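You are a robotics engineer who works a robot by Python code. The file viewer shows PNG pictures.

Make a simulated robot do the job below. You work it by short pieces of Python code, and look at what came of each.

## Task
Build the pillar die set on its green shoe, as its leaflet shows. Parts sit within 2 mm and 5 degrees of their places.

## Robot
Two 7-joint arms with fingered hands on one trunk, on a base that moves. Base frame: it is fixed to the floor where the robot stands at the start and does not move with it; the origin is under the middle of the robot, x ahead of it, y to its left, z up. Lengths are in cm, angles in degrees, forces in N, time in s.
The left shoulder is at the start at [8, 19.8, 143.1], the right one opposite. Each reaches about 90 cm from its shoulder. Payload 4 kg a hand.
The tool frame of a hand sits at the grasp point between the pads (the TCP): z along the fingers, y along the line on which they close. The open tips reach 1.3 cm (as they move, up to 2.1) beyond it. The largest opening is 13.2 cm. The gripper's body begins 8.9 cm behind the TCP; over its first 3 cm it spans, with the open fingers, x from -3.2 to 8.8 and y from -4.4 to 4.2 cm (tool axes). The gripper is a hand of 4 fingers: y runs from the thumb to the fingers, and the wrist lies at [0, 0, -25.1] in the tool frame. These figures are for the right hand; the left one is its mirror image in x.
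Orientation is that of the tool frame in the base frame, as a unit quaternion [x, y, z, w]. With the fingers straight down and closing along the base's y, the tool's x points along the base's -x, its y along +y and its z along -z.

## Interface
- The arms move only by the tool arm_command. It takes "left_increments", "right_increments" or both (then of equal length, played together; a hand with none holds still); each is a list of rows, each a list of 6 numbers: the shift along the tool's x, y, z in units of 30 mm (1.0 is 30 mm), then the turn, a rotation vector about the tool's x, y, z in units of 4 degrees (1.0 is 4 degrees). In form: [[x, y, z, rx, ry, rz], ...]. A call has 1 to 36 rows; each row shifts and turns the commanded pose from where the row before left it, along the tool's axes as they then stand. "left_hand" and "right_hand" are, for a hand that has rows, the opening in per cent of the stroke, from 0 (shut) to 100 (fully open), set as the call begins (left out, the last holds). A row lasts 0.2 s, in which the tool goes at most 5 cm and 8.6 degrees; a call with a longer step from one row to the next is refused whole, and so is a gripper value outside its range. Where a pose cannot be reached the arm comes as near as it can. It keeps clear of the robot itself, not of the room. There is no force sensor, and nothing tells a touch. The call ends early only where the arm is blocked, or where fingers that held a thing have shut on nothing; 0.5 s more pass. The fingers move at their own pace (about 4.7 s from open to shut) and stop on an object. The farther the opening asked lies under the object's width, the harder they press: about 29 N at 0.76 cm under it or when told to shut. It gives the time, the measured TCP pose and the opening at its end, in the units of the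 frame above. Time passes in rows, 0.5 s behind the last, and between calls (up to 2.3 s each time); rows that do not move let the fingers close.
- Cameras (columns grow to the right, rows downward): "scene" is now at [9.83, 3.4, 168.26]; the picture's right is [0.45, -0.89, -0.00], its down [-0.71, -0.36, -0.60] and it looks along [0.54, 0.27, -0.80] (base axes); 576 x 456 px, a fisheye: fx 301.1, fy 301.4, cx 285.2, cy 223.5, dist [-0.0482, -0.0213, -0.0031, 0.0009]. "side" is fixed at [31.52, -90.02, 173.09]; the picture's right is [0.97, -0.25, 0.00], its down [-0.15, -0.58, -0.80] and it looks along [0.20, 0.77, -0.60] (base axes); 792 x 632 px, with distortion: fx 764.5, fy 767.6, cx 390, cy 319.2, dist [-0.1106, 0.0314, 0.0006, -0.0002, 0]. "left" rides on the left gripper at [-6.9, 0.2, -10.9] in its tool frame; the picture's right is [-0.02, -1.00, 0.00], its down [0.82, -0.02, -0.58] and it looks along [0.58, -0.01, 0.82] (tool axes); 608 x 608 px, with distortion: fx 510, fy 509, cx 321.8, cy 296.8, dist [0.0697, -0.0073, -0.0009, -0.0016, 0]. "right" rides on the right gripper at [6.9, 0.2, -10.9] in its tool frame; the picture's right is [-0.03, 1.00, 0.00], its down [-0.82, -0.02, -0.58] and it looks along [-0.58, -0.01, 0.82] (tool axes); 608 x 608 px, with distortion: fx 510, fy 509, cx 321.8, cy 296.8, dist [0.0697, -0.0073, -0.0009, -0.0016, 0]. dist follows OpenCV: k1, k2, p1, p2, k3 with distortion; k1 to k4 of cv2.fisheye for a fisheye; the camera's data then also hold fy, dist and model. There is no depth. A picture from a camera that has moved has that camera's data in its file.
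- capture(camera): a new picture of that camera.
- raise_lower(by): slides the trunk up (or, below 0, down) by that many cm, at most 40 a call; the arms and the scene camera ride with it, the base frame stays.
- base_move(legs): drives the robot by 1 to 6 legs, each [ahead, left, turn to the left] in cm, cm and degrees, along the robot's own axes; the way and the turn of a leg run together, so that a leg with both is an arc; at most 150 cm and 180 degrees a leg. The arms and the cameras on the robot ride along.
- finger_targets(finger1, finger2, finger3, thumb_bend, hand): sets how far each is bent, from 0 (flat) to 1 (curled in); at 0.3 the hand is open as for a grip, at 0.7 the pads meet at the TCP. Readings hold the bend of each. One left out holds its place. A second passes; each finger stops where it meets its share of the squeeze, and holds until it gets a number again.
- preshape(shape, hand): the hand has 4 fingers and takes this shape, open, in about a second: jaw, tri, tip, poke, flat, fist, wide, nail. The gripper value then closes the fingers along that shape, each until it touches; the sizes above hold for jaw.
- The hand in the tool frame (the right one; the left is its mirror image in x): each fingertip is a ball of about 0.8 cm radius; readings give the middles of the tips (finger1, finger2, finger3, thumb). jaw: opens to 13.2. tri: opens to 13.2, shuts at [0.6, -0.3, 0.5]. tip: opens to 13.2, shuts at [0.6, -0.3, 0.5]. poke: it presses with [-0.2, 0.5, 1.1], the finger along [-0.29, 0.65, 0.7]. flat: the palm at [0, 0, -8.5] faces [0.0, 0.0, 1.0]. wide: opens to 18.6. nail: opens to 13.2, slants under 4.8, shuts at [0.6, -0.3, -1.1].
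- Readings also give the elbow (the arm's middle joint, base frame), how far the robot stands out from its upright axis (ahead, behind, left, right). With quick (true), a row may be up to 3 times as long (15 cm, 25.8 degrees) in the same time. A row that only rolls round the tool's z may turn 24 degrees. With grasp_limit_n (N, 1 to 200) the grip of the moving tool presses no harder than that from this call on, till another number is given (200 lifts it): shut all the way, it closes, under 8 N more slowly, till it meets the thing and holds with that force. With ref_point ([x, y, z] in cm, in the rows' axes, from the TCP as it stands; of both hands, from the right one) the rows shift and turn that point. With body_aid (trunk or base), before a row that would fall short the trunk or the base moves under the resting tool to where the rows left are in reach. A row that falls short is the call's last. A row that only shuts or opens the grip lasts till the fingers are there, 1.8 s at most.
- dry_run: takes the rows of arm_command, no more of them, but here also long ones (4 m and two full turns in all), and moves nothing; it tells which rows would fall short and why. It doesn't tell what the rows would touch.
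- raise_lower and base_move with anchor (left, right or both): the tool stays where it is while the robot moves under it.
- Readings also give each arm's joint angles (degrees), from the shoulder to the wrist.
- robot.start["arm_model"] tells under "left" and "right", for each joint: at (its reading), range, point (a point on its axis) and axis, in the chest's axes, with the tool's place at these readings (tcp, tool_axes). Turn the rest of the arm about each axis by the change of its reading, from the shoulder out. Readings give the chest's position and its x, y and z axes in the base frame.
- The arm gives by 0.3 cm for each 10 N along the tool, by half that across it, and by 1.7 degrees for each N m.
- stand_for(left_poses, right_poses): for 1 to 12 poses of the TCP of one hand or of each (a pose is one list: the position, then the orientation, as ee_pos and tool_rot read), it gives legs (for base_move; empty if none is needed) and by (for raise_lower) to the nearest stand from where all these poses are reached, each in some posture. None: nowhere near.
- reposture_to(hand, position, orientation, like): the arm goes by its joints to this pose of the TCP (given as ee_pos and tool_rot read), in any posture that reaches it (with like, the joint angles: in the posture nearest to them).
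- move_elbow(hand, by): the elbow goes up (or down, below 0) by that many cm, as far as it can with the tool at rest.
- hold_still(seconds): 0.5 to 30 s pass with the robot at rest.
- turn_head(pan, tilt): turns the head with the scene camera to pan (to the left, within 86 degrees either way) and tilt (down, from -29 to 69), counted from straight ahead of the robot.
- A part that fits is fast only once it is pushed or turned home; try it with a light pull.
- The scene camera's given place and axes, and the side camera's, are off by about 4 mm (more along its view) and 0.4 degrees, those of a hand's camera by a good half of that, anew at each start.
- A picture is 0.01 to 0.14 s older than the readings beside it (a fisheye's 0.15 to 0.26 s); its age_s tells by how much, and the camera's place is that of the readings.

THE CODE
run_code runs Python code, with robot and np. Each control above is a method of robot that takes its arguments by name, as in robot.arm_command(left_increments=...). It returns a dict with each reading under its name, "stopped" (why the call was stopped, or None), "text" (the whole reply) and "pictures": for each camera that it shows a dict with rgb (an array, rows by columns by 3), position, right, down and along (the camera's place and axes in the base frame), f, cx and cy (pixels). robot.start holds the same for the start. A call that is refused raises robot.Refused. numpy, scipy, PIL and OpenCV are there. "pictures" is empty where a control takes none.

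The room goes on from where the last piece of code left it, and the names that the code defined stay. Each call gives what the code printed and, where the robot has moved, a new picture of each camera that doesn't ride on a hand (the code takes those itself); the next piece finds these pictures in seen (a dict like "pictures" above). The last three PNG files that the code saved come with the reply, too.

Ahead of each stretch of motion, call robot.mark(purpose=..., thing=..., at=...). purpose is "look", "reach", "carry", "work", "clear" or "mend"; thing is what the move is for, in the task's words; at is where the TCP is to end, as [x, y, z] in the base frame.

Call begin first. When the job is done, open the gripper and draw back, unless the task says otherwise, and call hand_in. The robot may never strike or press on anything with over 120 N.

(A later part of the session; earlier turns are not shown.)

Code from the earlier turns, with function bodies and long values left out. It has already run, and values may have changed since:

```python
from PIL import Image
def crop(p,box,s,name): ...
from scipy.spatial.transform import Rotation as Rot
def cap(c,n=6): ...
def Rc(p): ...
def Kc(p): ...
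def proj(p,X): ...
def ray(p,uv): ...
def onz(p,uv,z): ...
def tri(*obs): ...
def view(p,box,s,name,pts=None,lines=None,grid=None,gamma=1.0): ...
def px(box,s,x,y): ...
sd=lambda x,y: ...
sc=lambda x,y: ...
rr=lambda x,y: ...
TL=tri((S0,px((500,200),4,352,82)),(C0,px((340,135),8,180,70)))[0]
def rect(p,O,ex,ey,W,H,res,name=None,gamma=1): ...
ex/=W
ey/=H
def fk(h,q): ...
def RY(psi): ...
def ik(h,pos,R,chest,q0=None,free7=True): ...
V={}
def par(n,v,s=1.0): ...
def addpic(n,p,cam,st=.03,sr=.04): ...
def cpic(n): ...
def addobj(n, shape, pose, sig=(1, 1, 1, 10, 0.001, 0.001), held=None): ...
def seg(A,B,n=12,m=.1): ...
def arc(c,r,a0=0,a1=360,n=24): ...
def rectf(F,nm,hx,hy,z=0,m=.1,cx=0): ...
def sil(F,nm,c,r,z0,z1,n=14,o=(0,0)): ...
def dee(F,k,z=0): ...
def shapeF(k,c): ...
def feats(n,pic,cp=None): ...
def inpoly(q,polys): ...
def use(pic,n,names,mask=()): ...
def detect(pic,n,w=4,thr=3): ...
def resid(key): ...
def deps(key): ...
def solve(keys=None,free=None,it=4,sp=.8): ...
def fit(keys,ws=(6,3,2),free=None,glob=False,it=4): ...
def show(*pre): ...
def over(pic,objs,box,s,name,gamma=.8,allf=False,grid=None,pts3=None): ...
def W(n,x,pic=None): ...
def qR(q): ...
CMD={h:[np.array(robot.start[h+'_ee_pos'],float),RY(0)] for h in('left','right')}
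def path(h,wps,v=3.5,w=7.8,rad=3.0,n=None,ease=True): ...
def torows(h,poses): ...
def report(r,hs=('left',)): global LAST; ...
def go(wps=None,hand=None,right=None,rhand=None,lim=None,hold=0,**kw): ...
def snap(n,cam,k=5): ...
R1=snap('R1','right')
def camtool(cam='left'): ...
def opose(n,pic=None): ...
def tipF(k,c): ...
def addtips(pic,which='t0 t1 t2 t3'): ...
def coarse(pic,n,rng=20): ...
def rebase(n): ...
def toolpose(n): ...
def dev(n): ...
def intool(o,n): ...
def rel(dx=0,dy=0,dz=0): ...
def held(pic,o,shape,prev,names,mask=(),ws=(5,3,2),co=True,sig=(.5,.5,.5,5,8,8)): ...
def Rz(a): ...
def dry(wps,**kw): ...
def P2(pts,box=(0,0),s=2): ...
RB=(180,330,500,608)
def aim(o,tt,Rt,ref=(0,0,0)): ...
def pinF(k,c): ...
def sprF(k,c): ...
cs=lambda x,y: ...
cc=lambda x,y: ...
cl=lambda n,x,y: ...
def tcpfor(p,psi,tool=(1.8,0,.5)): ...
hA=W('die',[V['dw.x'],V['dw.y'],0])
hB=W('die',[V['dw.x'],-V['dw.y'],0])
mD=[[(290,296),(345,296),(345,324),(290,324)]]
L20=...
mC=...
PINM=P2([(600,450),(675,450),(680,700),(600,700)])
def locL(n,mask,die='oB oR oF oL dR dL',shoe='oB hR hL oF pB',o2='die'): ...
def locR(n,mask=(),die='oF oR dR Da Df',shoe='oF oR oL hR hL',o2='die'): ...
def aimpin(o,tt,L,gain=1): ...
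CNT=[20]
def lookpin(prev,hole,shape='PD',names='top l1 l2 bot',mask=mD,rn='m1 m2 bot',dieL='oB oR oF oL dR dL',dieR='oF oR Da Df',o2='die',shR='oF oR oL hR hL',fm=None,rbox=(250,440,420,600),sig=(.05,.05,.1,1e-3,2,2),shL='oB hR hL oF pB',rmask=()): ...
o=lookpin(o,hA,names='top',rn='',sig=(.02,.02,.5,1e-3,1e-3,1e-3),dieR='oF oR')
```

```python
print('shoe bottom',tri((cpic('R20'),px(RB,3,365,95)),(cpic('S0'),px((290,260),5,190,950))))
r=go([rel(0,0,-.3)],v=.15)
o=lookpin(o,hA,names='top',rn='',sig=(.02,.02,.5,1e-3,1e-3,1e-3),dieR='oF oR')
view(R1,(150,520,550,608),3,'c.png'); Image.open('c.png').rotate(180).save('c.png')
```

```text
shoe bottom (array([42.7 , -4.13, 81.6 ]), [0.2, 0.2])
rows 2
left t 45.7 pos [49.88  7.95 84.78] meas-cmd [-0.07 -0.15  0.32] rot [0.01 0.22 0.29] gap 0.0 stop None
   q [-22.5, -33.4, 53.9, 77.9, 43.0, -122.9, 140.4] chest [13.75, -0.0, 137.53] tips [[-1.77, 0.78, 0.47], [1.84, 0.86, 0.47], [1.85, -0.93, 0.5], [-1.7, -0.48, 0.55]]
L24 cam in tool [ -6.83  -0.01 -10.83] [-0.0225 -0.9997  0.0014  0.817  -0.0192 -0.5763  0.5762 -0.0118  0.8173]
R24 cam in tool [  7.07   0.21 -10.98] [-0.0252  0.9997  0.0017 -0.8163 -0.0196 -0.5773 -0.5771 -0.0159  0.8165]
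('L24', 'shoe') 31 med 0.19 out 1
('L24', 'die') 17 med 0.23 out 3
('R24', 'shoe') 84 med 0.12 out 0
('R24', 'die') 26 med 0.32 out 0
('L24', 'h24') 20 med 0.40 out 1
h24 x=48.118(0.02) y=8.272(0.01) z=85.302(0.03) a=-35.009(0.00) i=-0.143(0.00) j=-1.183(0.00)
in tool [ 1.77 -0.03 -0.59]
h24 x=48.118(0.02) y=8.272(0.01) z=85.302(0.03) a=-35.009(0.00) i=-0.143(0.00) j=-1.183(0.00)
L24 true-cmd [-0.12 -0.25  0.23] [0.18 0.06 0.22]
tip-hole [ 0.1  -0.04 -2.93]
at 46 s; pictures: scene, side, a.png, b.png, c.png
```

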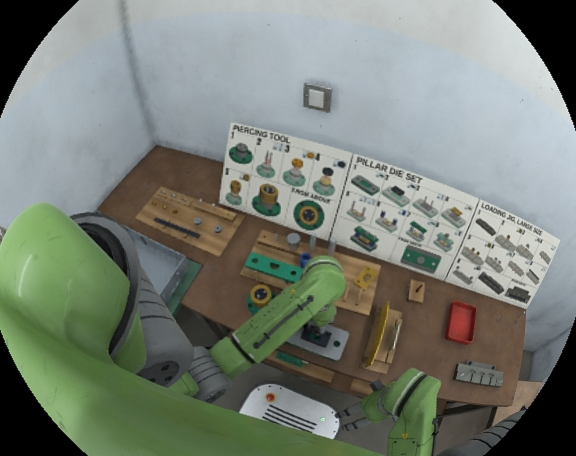

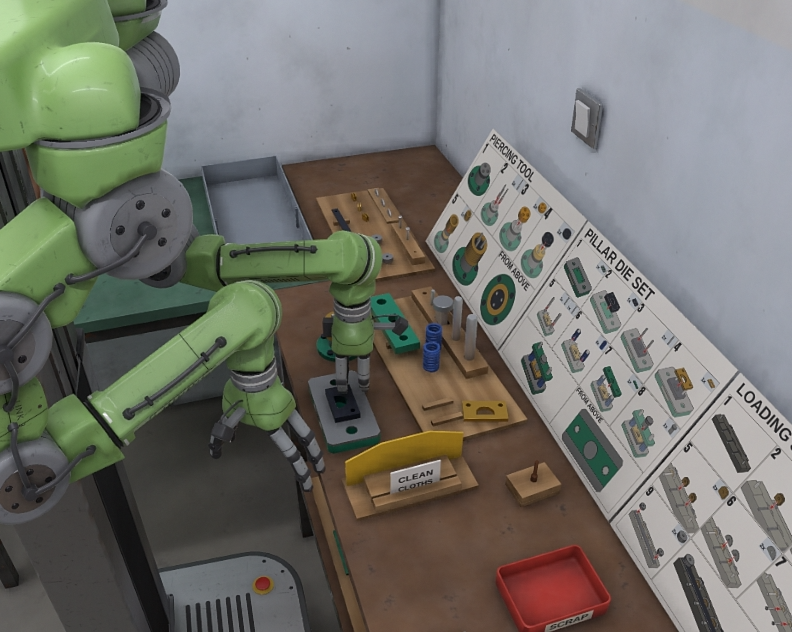

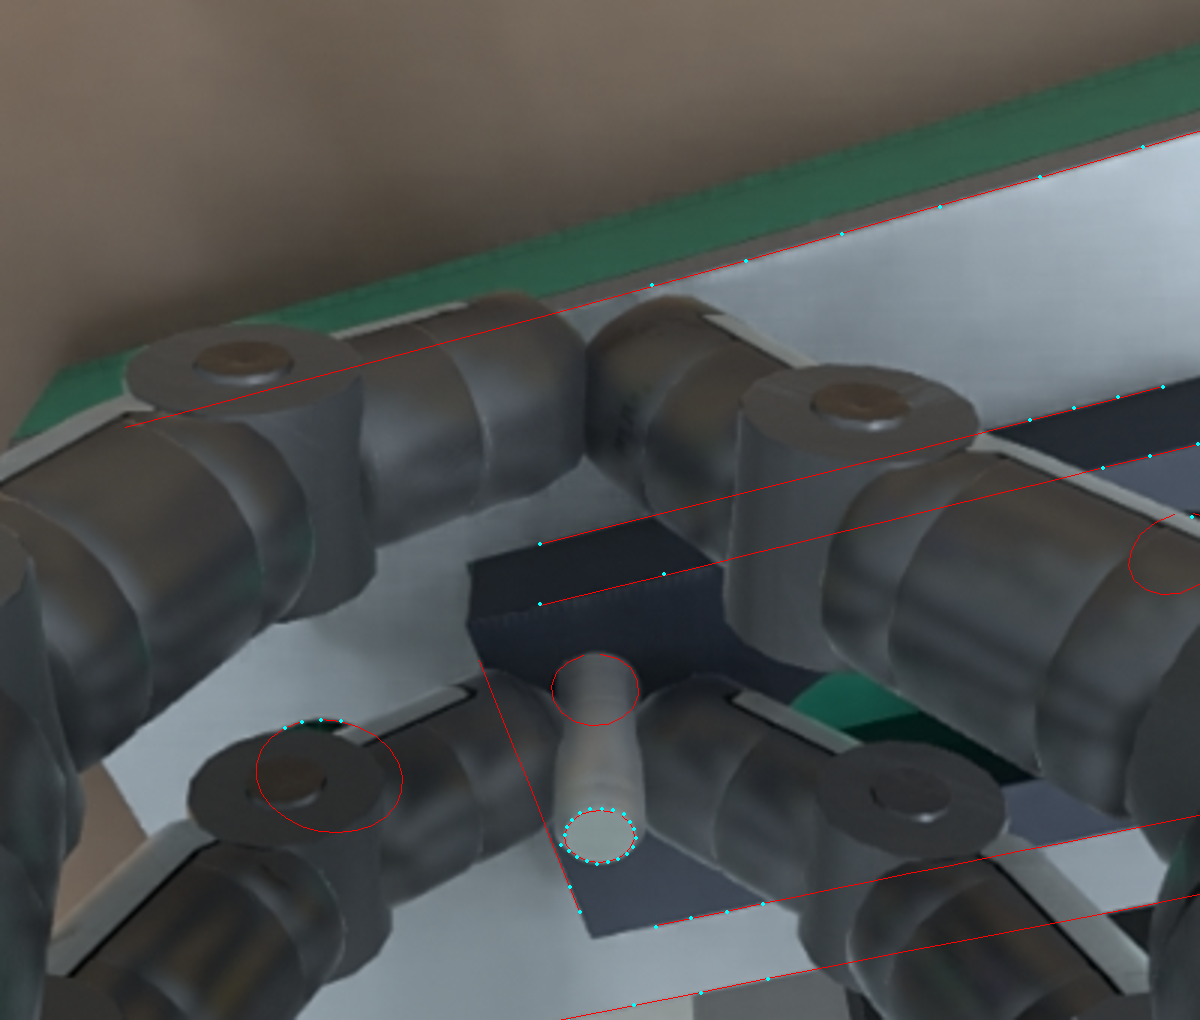

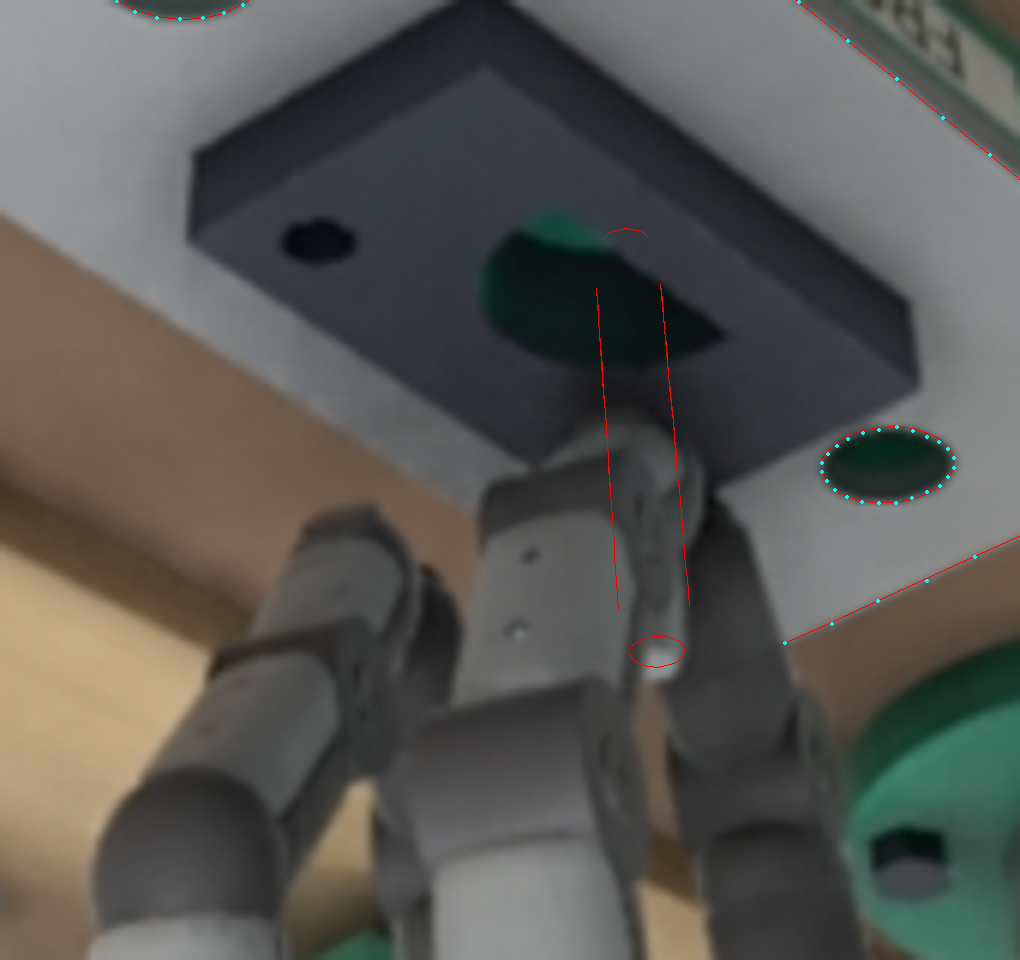

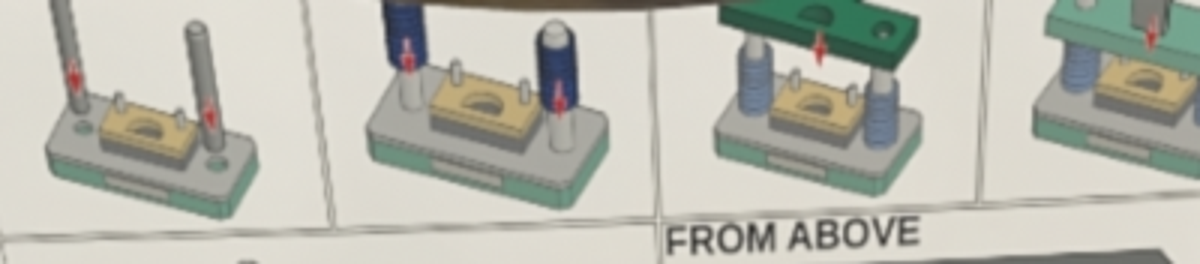

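```python
def onplane(p,uv,O,n):
    d=ray(p,uv); t=((O-p['position'])@n)/(d@n); return p['position']+d*t[:,None]
t,R=opose('shoe')
print('bottom edge',onplane(cpic('L13'),[px((0,0),2,600,214),px((0,0),2,1000,222)],W('shoe',[V['SH.hx'],0,0]),R[:,0]))
ls=[proj(cpic('L20'),W('shoe',arc((0,-V['pil.y'],-dd),.98,120,270,20))) for dd in(1.5,2.0)]
view(L20,(520,130,608,220),8,'a.png',lines=ls,gamma=.55)
ls=[proj(cpic('R1'),W('shoe',arc((0,-V['pil.y'],-dd),.98,-10,130,20))) for dd in(1.5,2.0)]+[proj(cpic('R1'),W('shoe',arc((V['dw.x'],-V['dw.y'],-dd),.42,-10,130,20))) for dd in(1.73,)]
view(R1,(390,80,490,135),12,'b.png',lines=ls,gamma=.5)
rect(cpic('R1'),TL+ey*12+ex*9,ex,ey,24,9,55,'c.png')
```

```text
bottom edge [[51.63  6.22 79.6 ]
 [51.88  0.3  79.7 ]]
at 46 s; pictures: a.png, b.png, c.png
```

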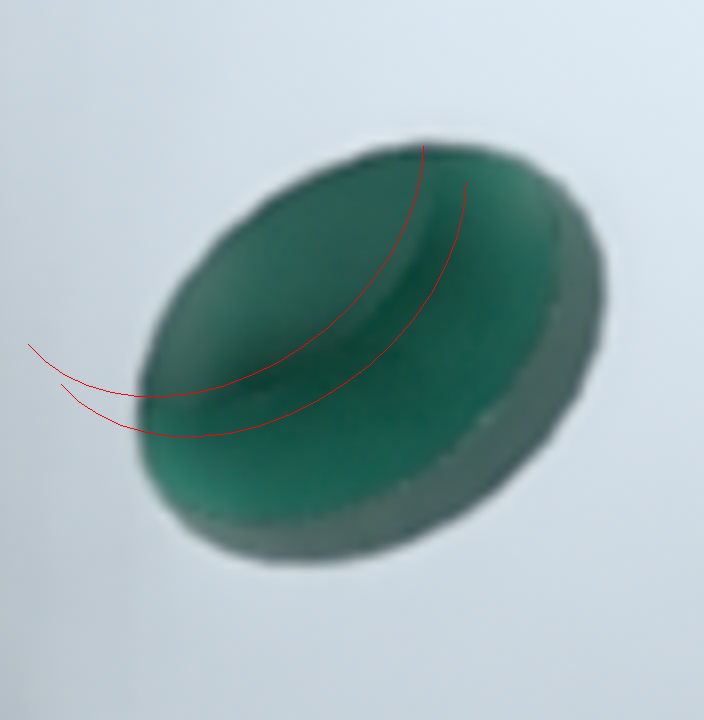

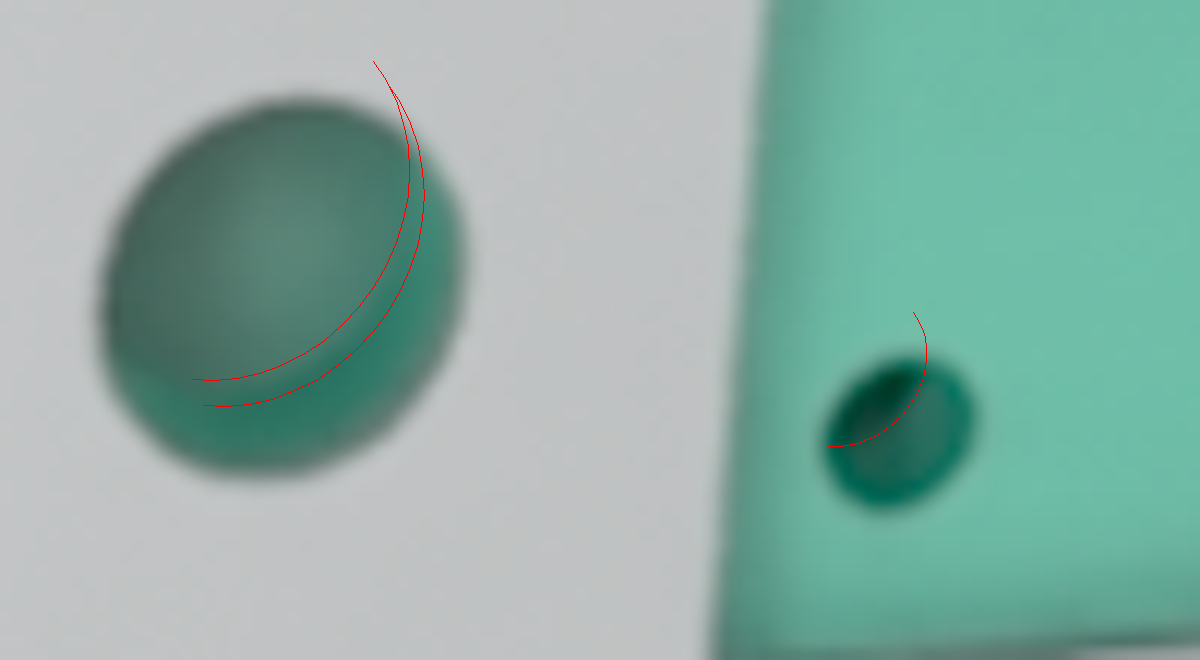

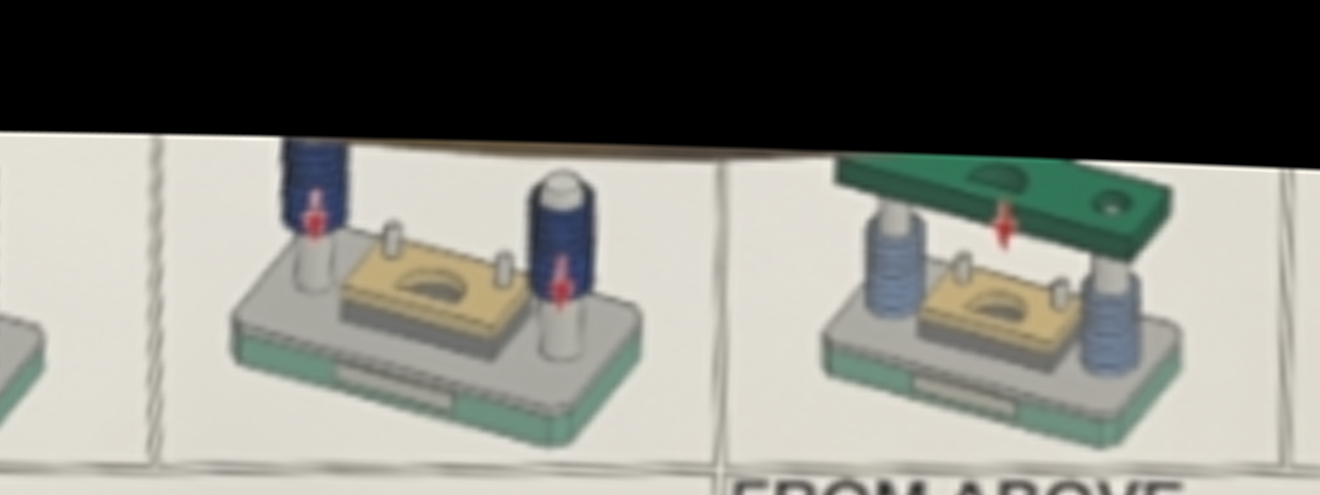

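```python
robot.mark(purpose='clear',thing='dowel',at=list(np.round(CMD['left'][0]+[0,0,5],1)))
r=go([rel(0,0,.1)],hand=14)
addobj('dB','PD',[70.45,29.2,V['dA.z'],0],sig=(.3,.3,.02,1e-3,1,1))
g=tcpfor(W('dB',[0,0,-.85]),50)+[.1,.1,0]
robot.mark(purpose='reach',thing='second dowel',at=list(np.round(g,1)))
w=[rel(0,0,5),(g+[0,0,4.5],50),(g+[0,0,2.3],50)]
if dry(w):
    r=go(w)
    L25=snap('L25','left'); R25=snap('R25','right'); over('L25',['dB','tp0'],(0,0,608,608),2,'a.png')
    locR('R25'); addobj('dwL','PD',[hA[0],hA[1],85.39,0],sig=(.02,.02,.3,1e-3,1,1)); use('R25','dwL','top'); fit([('R25','dwL')],(2,1.5),['dwL']); show('dwL'); over('R25',['dwL'],(250,440,420,600),6,'b.png')
```

```text
rows 1
left t 46.3 pos [49.75  7.94 84.72] meas-cmd [-0.2  -0.16  0.16] rot [0.01 0.22 0.29] gap 1.36 stop None
   q [-22.4, -33.6, 53.9, 78.0, 43.0, -122.9, 140.4] chest [13.8, 0.01, 137.51] tips [[-1.79, 1.39, 0.55], [1.82, 1.36, 0.44], [1.8, -1.32, 0.51], [-1.75, -1.45, 0.5]]
rows 13
left t 49.8 pos [71.38 30.58 87.9 ] meas-cmd [-0.33 -0.1  -0.03] rot [-0.15  0.06  0.05] gap 1.88 stop None
   q [12.4, 14.6, 39.4, 40.1, 38.5, -115.5, 166.2] chest [14.06, -0.05, 137.74] tips [[-1.79, 1.76, 0.5], [1.82, 1.79, 0.52], [1.83, -1.63, 0.52], [-1.78, -1.64, 0.63]]
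L25 cam in tool [ -6.94   0.09 -10.89] [-0.0272 -0.9996  0.0011  0.8158 -0.0228 -0.5779  0.5777 -0.0148  0.8161]
R25 cam in tool [  7.06   0.09 -10.92] [-0.0248  0.9997  0.0001 -0.816  -0.0202 -0.5777 -0.5775 -0.0144  0.8162]
('R25', 'shoe') 84 med 0.11 out 0
('R25', 'die') 72 med 0.31 out 0
('R25', 'dwL') 20 med 0.39 out 2
dwL x=48.131(0.02) y=8.298(0.02) z=85.382(0.02) a=0.000(0.00) i=0.362(0.98) j=-0.200(0.98)
at 50 s; pictures: scene, side, a.png, b.png
```

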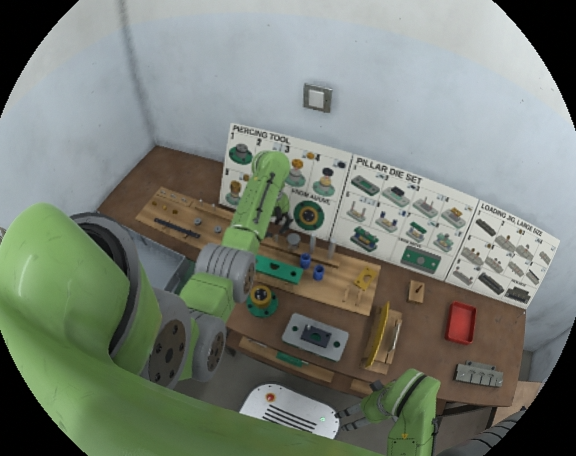

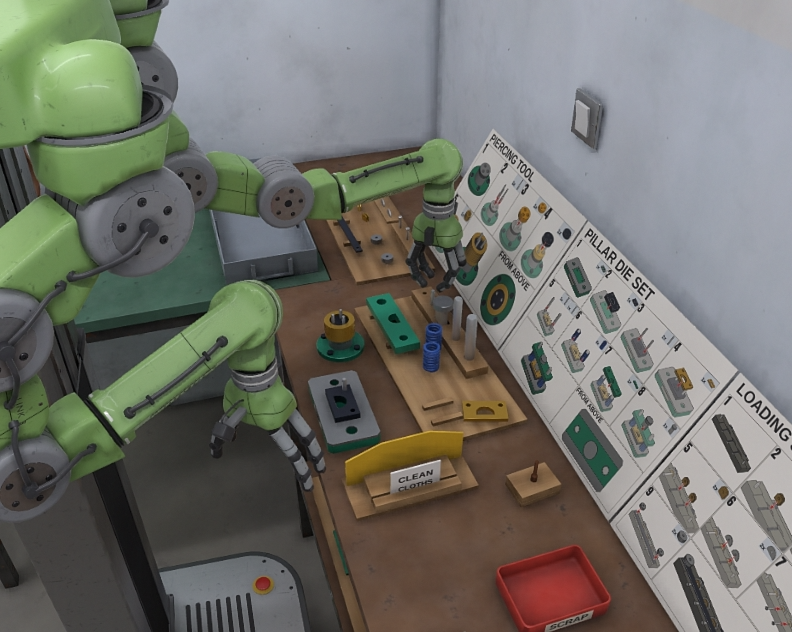

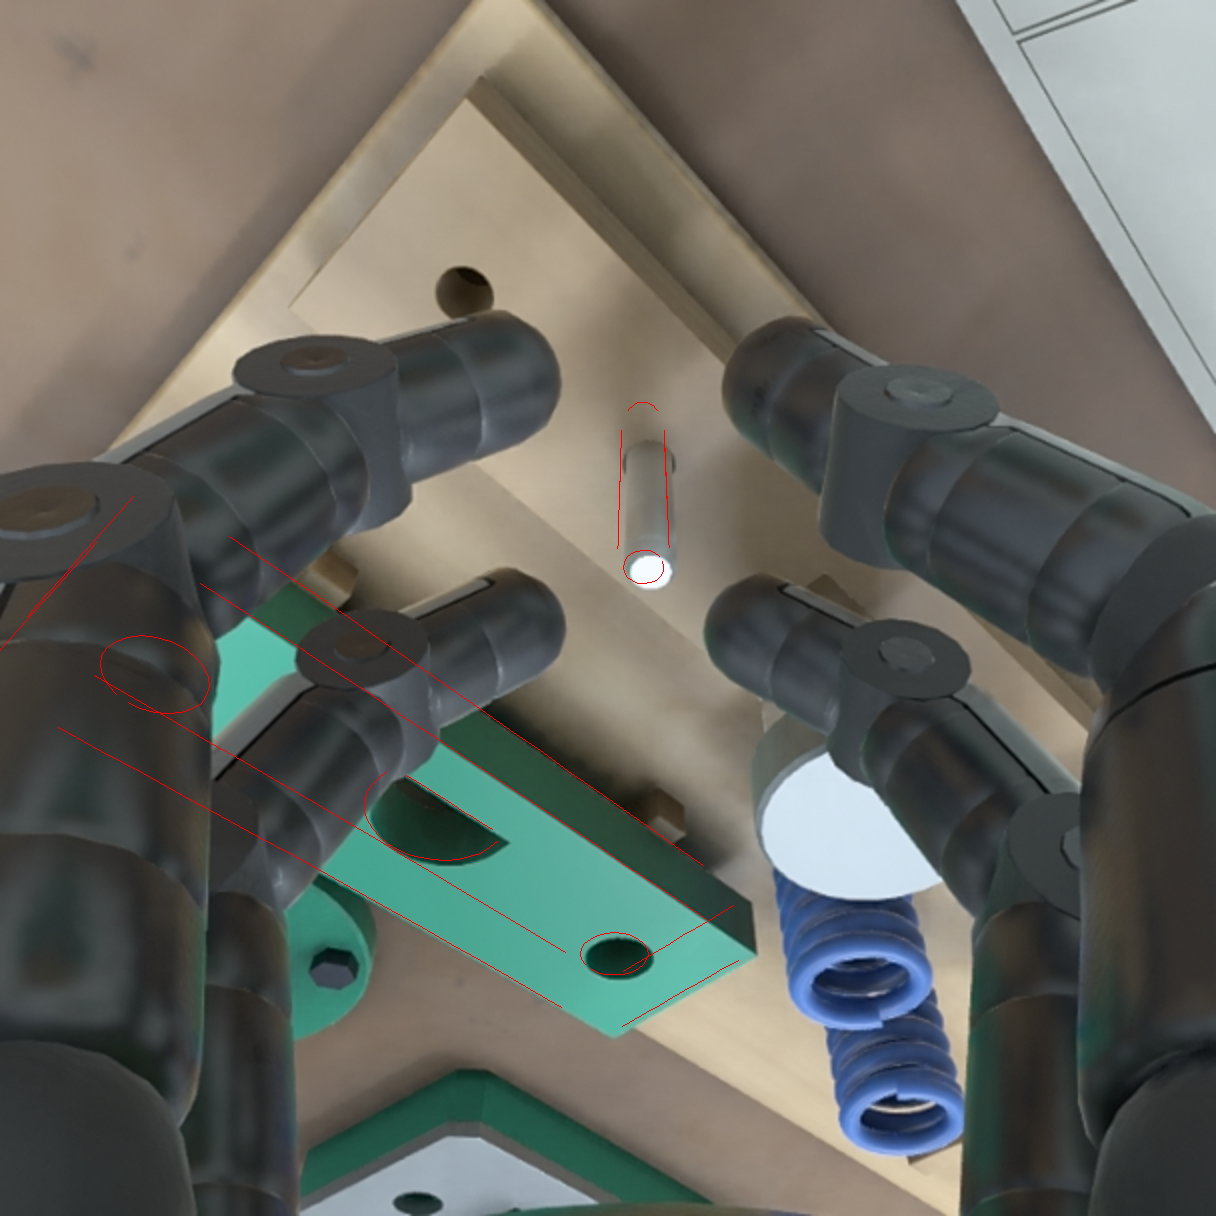

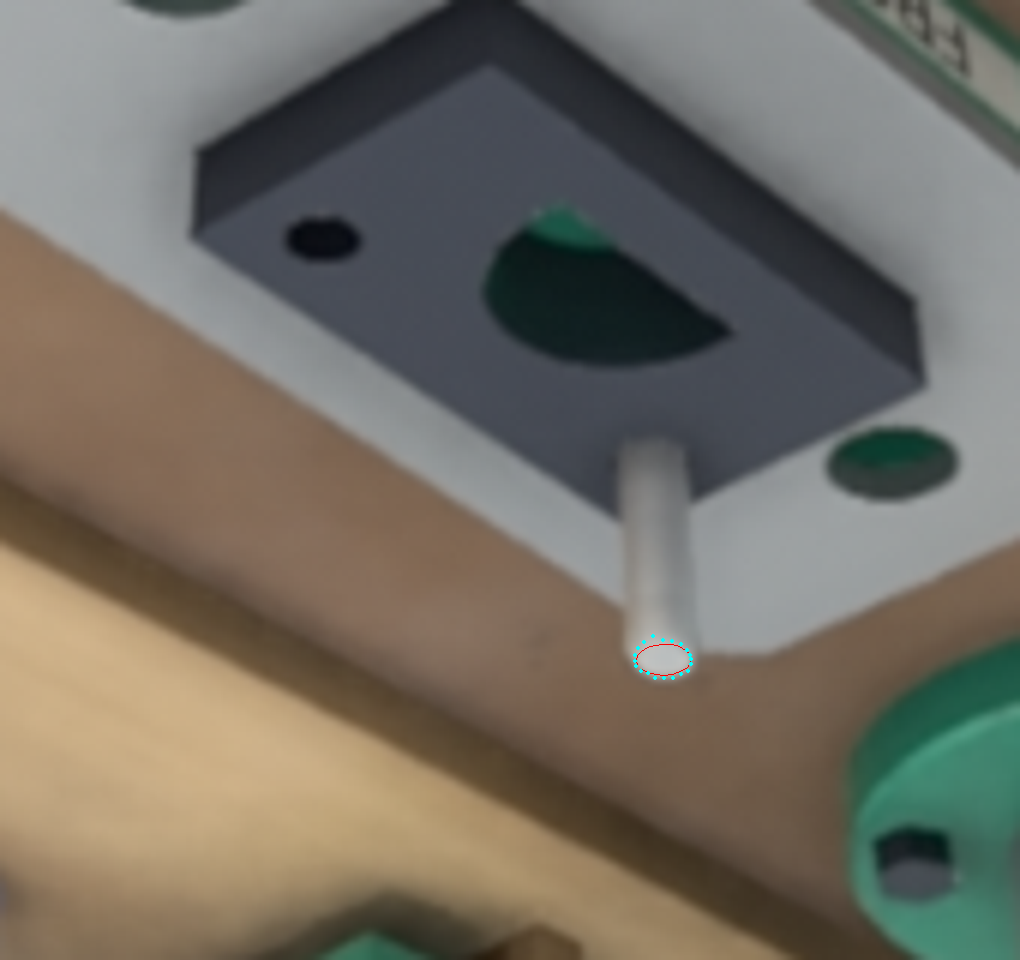

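```python
use('L25','tp0','oF oB oL hL Da Df bF',[P2([(0,400),(440,400),(490,700),(440,745),(310,900),(0,900)])])
fit([('L25','tp0')],(5,3,2),['L25']); use('L25','dB','top s1 s2'); fit([('L25','dB')],(5,3,2),['dB']); show('dB'); dev('L25')
def grasp_move(pic,o,pt,tool=(1.8,0,.5)):
    t,R=toolpose(pic); return (CMD['left'][0]+W(o,pt)-(t+R@np.array(tool)),CMD['left'][1])
r=go([grasp_move('L25','dB',[0,0,-.85])],v=1.0)
L26=snap('L26','left'); use('L26','tp0','oF oB oL hL bF',[P2([(0,400),(440,400),(490,700),(440,745),(310,900),(280,1000),(0,900)])]); use('L26','dB','top s1 s2')
fit([('L26','tp0'),('L26','dB')],(6,3,2),['L26']); dev('L26'); ti,Ri=intool('dB','L26'); e=ti+Ri@[0,0,-.85]; print(e)
over('L26',['dB','tp0'],(150,150,550,608),2.6,'a.png')
```

```text
('L25', 'tp0') 84 med 0.10 out 1
('L25', 'dB') 48 med 0.13 out 0
dB x=70.474(0.01) y=29.228(0.01) z=85.975(0.02) a=0.000(0.00) i=-0.232(0.75) j=-0.003(0.61)
L25 true-cmd [-0.27  0.01 -0.11] [-0.03  0.19  0.18]
rows 3
left t 50.8 pos [71.64 30.53 85.67] meas-cmd [-0.25 -0.07 -0.06] rot [-0.15  0.06  0.05] gap 1.88 stop None
   q [12.3, 16.9, 35.3, 38.4, 36.0, -110.6, 163.7] chest [14.05, -0.06, 137.74] tips [[-1.79, 1.76, 0.5], [1.82, 1.79, 0.52], [1.83, -1.63, 0.52], [-1.78, -1.64, 0.63]]
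L26 cam in tool [ -7.05   0.13 -11.06] [-0.0251 -0.9997  0.002   0.8156 -0.0216 -0.5782  0.5781 -0.0129  0.8159]
('L26', 'tp0') 63 med 0.12 out 0
('L26', 'dB') 48 med 0.18 out 0
L26 true-cmd [-0.15  0.04 -0.04] [-0.03  0.2   0.13]
[1.9  0.06 0.58]
at 51 s; pictures: scene, side, a.png
```

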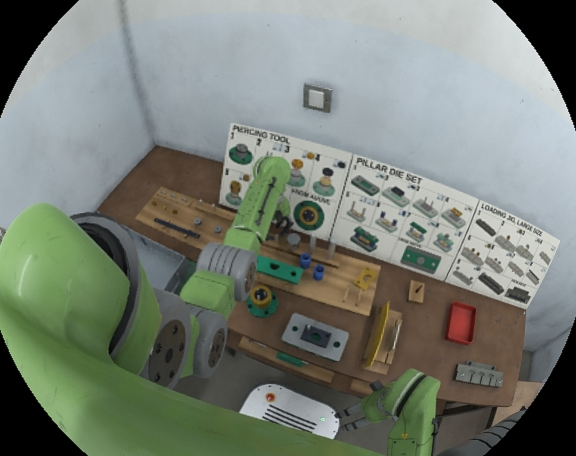

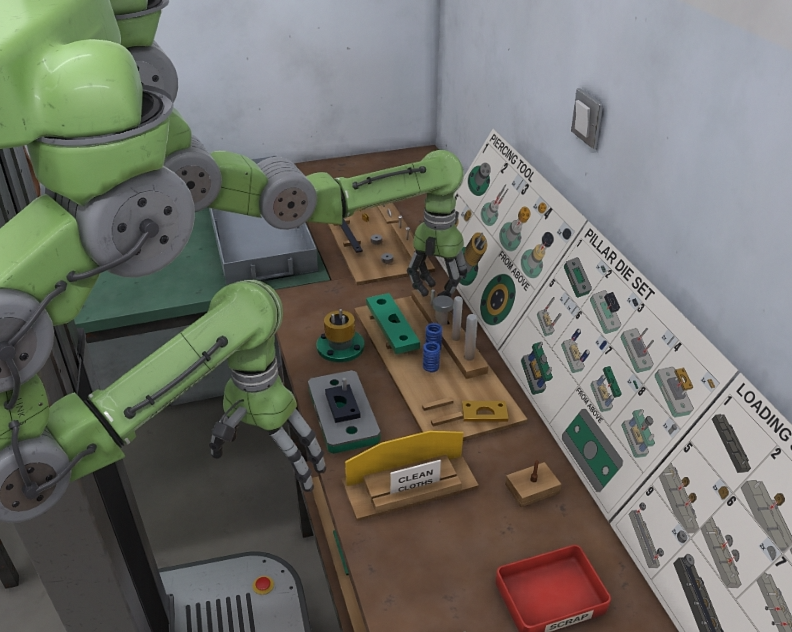

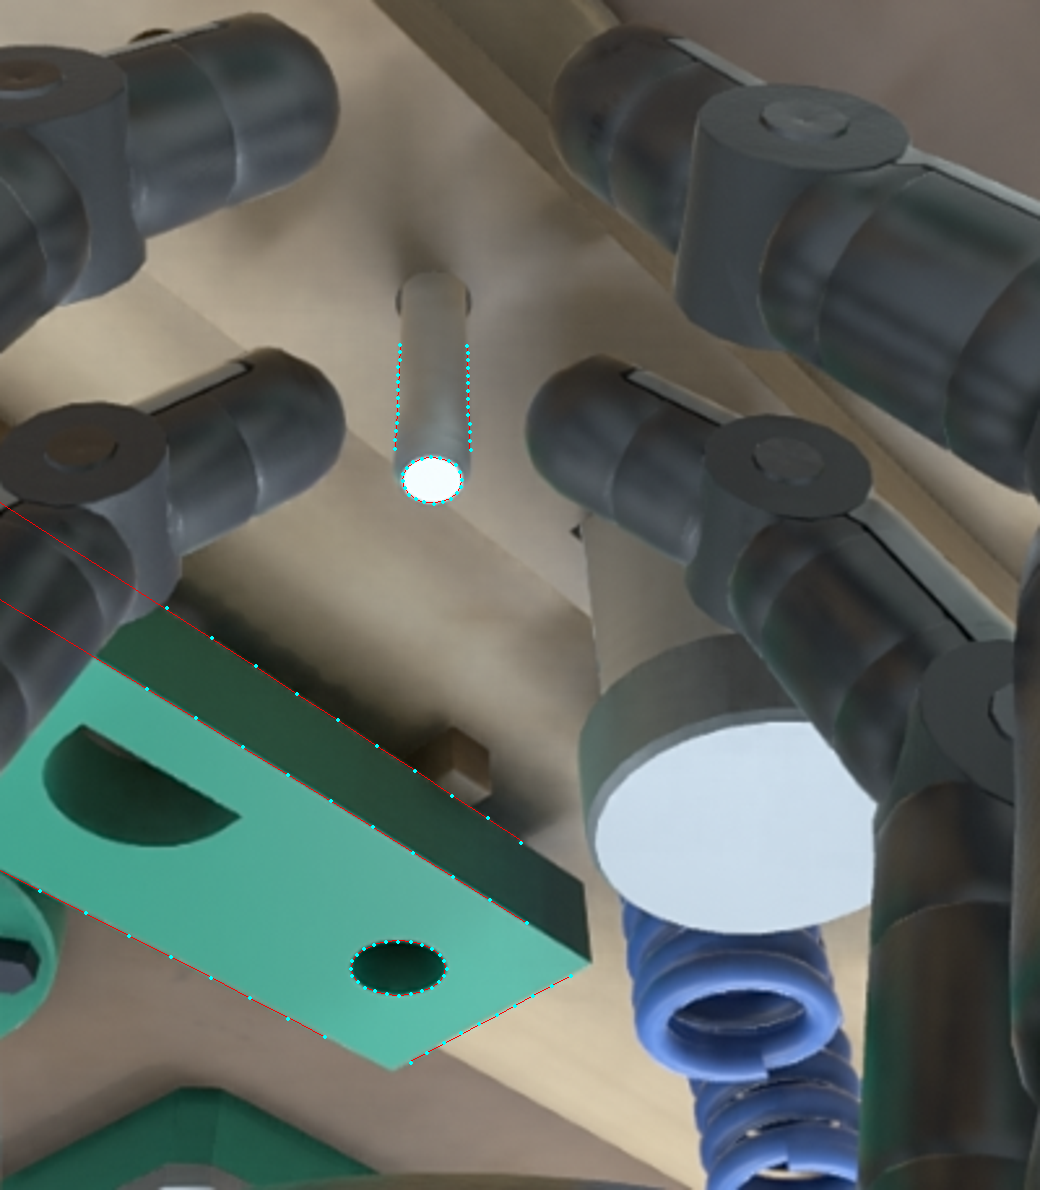

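```python
dlt=CMD['left'][1]@np.array([e[0]-1.8,e[1],0])
r=go([rel(*dlt)],hand=0,lim=6,hold=3)
L27=snap('L27','left'); held('L27','h27','PD','dB','top',sig=(.2,.2,.02,1e-3,1e-3,1e-3))
ti,_=intool('h27','L27')
if abs(ti[0]-1.8)<.25 and abs(ti[1])<.15:
    g=tcpfor(hB+[0,0,.6+5.15],-15,(1.8,0,-.32))+[.12,.15,-.05]
    robot.mark(purpose='carry',thing='second dowel',at=list(np.round(g,1)))
    r=go([rel(0,0,3.0)],v=1.0)
    w=[(CMD['left'][0]+[-4.5,-2.5,1.8],41),(g+[2.3,2.0,1.5],-10),(g,-15)]
    if not r['stopped'] and dry(w,v=2.8):
        r=go(w,v=2.8)
        CNT[0]=27
        o=lookpin('dH20',hB,dieL='oB oR oF oL',dieR='oF oR Df',rbox=(230,420,400,590),sig=(.05,.05,.15,1e-3,2,2))
```

```text
rows 4
left t 52.0 pos [71.59 30.49 85.73] meas-cmd [-0.19 -0.07 -0.  ] rot [-0.15  0.06  0.05] gap 0.0 stop None
   q [12.3, 16.5, 35.5, 38.7, 36.0, -110.7, 163.8] chest [14.04, -0.06, 137.73] tips [[-1.79, 0.66, 0.54], [1.71, 0.93, 0.52], [1.78, -0.99, 0.53], [-1.85, -0.43, 0.5]]
L27 cam in tool [ -6.92   0.21 -10.87] [-0.0265 -0.9996  0.0022  0.8154 -0.0229 -0.5784  0.5783 -0.0136  0.8157]
shift L27 h27 [-4  4]
('L27', 'h27') 20 med 0.16 out 0
h27 x=70.374(0.01) y=29.144(0.02) z=85.978(0.02) a=-0.000(0.00) i=-0.232(0.00) j=-0.003(0.00)
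in tool [ 1.81  0.02 -0.29]
rows 3
left t 53.0 pos [71.51 30.47 88.7 ] meas-cmd [-0.27 -0.09 -0.03] rot [-0.21 -0.1   0.05] gap 0.14 stop None
   q [12.3, 14.2, 41.4, 39.6, 39.2, -116.9, 167.0] chest [14.03, -0.07, 137.73] tips [[-1.79, 0.66, 0.54], [1.71, 0.93, 0.52], [1.78, -0.99, 0.53], [-1.85, -0.43, 0.5]]
rows 15
left t 56.9 pos [50.03  2.11 88.52] meas-cmd [-0.19 -0.26  0.06] rot [-0.03 -0.23  0.41] gap 0.15 stop None
   q [-32.0, -31.1, 60.3, 74.1, 46.7, -129.7, 154.2] chest [13.85, -0.13, 137.33] tips [[-1.82, 0.79, 0.45], [1.71, 0.93, 0.52], [1.78, -0.99, 0.53], [-1.85, -0.43, 0.5]]
L28 cam in tool [ -6.97   0.14 -10.88] [-0.0245 -0.9997  0.0025  0.8154 -0.0214 -0.5785  0.5784 -0.0121  0.8156]
R28 cam in tool [  6.99   0.21 -10.99] [-0.0273  0.9996  0.0013 -0.8165 -0.0215 -0.5769 -0.5767 -0.0168  0.8168]
('L28', 'shoe') 17 med 0.19 out 0
('L28', 'die') 4 med 0.04 out 0
('R28', 'shoe') 84 med 0.14 out 0
('R28', 'die') 36 med 0.28 out 0
('L28', 'h28') 60 med 0.18 out 2
h28 x=48.364(0.04) y=2.542(0.01) z=88.901(0.05) a=-34.848(0.00) i=-0.471(0.14) j=-0.485(0.23)
in tool [ 1.76  0.03 -0.39]
('L28', 'h28') 60 med 0.29 out 2
('R28', 'h28') 40 med 0.42 out 6
h28 x=48.290(0.01) y=2.560(0.01) z=88.801(0.02) a=-34.848(0.00) i=-0.585(0.14) j=-0.724(0.19)
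L28 true-cmd [-0.16 -0.3   0.05] [ 0.21 -0.2   0.39]
tip-hole [-0.01 -0.18  0.57]
at 57 s; pictures: scene, side, a.png, b.png
```

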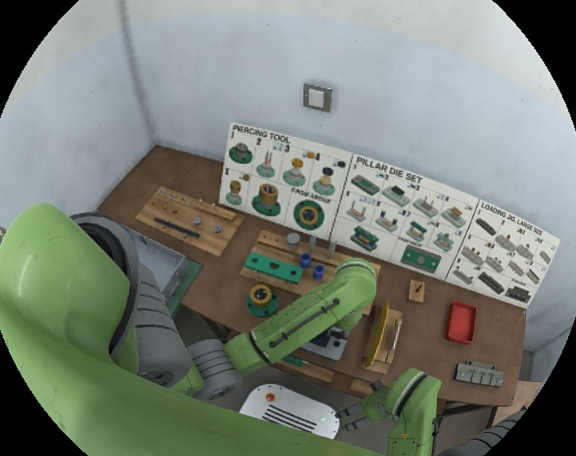

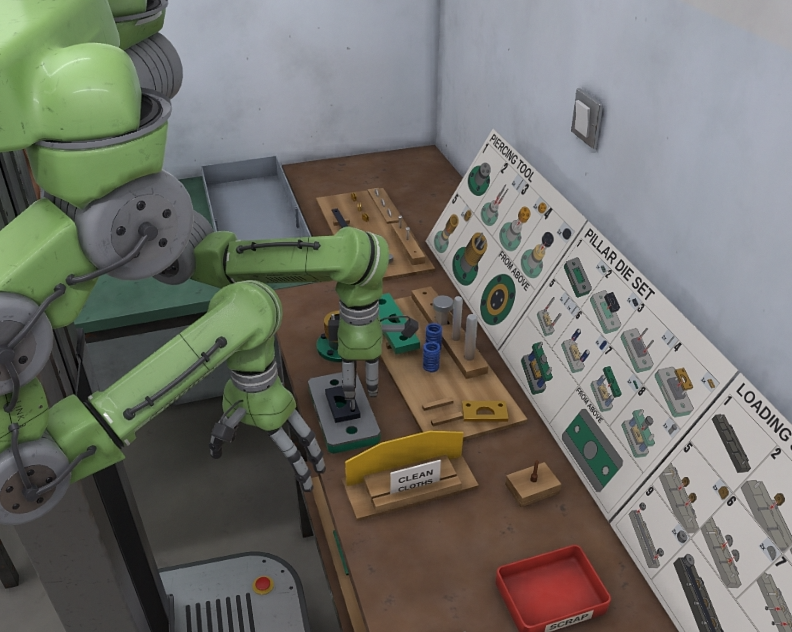

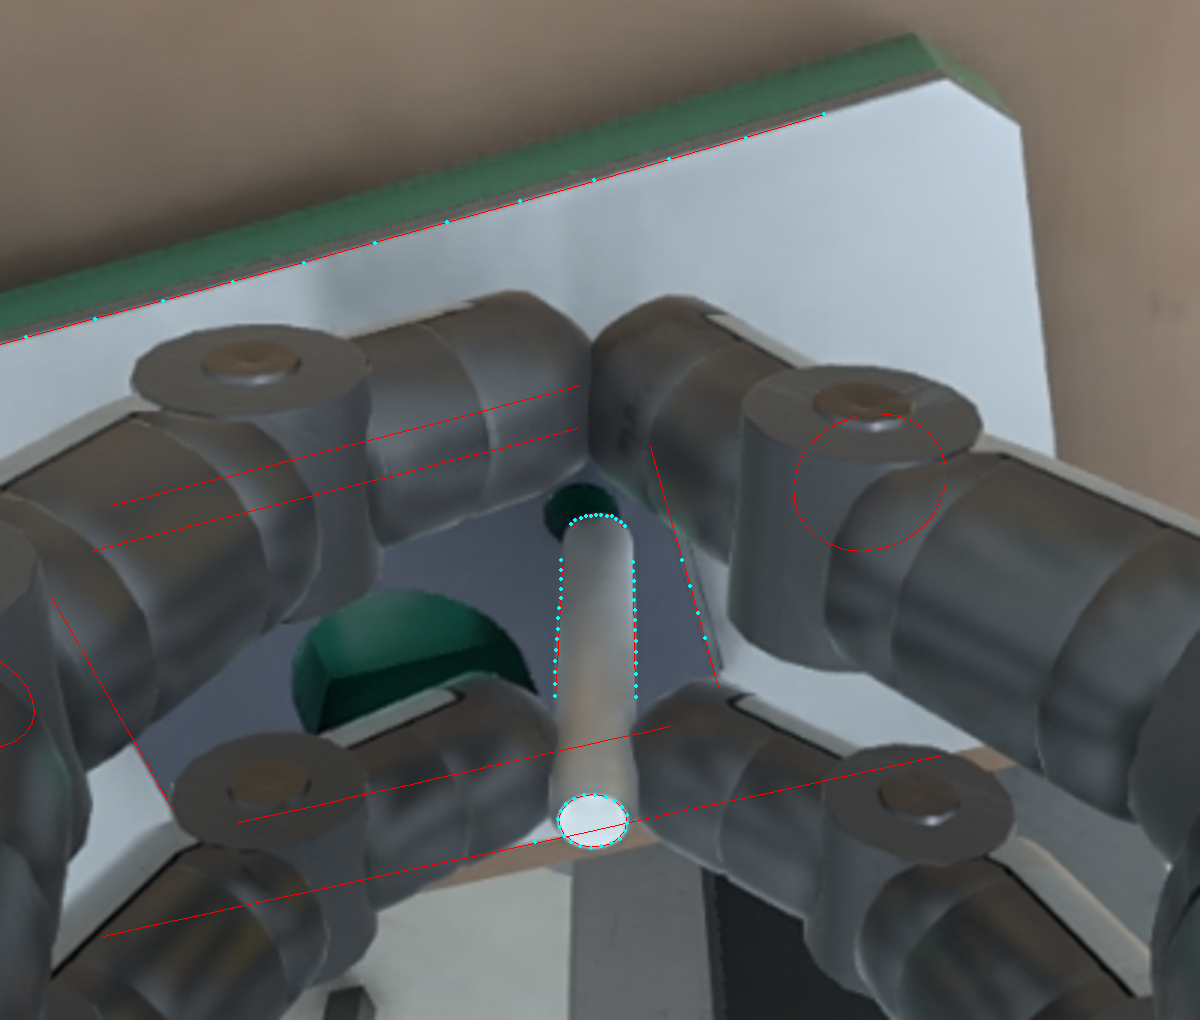

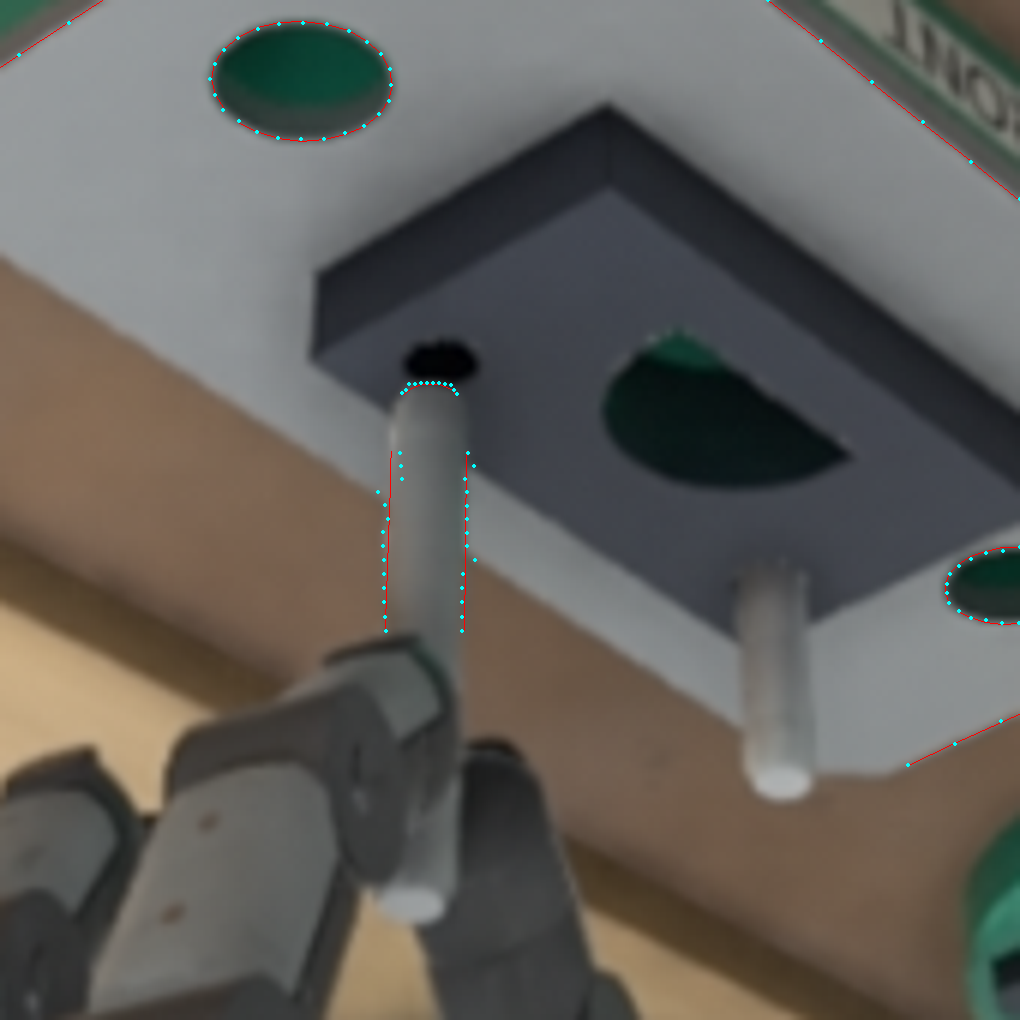

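```python
ks=locL('L28',mC+[PINM],'oR Da oF oL','oB oR oF'); fit(ks+[('L28',o),('R28',o)],(2,2),['L28',o]); show(o); print(W(o,[0,0,-5.15])-hB)
r=go([aimpin(o,hB+[-.03,0,.13],5.15,.8)],v=.3)
kw=dict(dieL='oR Da oF oL',shL='oB oR oF',dieR='oF oR Df',rbox=(230,420,400,590))
o=lookpin(o,hB,**kw)
```

```text
('L28', 'shoe') 22 med 0.21 out 0
('L28', 'die') 20 med 0.30 out 0
('L28', 'shoe') 22 med 0.25 out 0
('L28', 'die') 18 med 0.29 out 0
('L28', 'h28') 60 med 0.26 out 3
('R28', 'h28') 40 med 0.30 out 7
h28 x=48.293(0.02) y=2.539(0.01) z=88.793(0.02) a=-34.848(0.00) i=-0.548(0.16) j=-0.663(0.21)
[-0.01 -0.2   0.56]
rows 2
left t 57.8 pos [50.15  2.23 88.21] meas-cmd [-0.1  -0.3   0.19] rot [-0.13  0.01  0.41] gap 0.15 stop None
   q [-31.5, -30.4, 59.9, 73.1, 46.8, -129.6, 153.7] chest [13.85, -0.13, 137.33] tips [[-1.82, 0.79, 0.45], [1.71, 0.93, 0.52], [1.78, -0.99, 0.53], [-1.85, -0.43, 0.5]]
L29 cam in tool [ -6.79   0.23 -10.76] [-0.0231 -0.9997  0.0002  0.8175 -0.019  -0.5756  0.5754 -0.0132  0.8178]
R29 cam in tool [  6.98   0.2  -10.99] [-0.0273  0.9996  0.0013 -0.8165 -0.0215 -0.5769 -0.5767 -0.0168  0.8168]
('L29', 'shoe') 22 med 0.12 out 0
('L29', 'die') 19 med 0.47 out 1
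('R29', 'shoe') 84 med 0.13 out 0
('R29', 'die') 36 med 0.27 out 0
('L29', 'h29') 59 med 0.25 out 1
h29 x=48.395(0.04) y=2.720(0.01) z=88.439(0.05) a=-34.835(0.00) i=-0.396(0.15) j=-0.056(0.23)
in tool [ 1.81  0.03 -0.34]
('L29', 'h29') 59 med 0.27 out 1
('R29', 'h29') 39 med 0.26 out 4
h29 x=48.365(0.01) y=2.728(0.01) z=88.397(0.01) a=-34.835(0.00) i=-0.458(0.14) j=-0.158(0.19)
L29 true-cmd [-0.12 -0.3   0.07] [-0.08 -0.16  0.38]
tip-hole [0.01 0.   0.16]
at 58 s; pictures: scene, side, a.png, b.png
```

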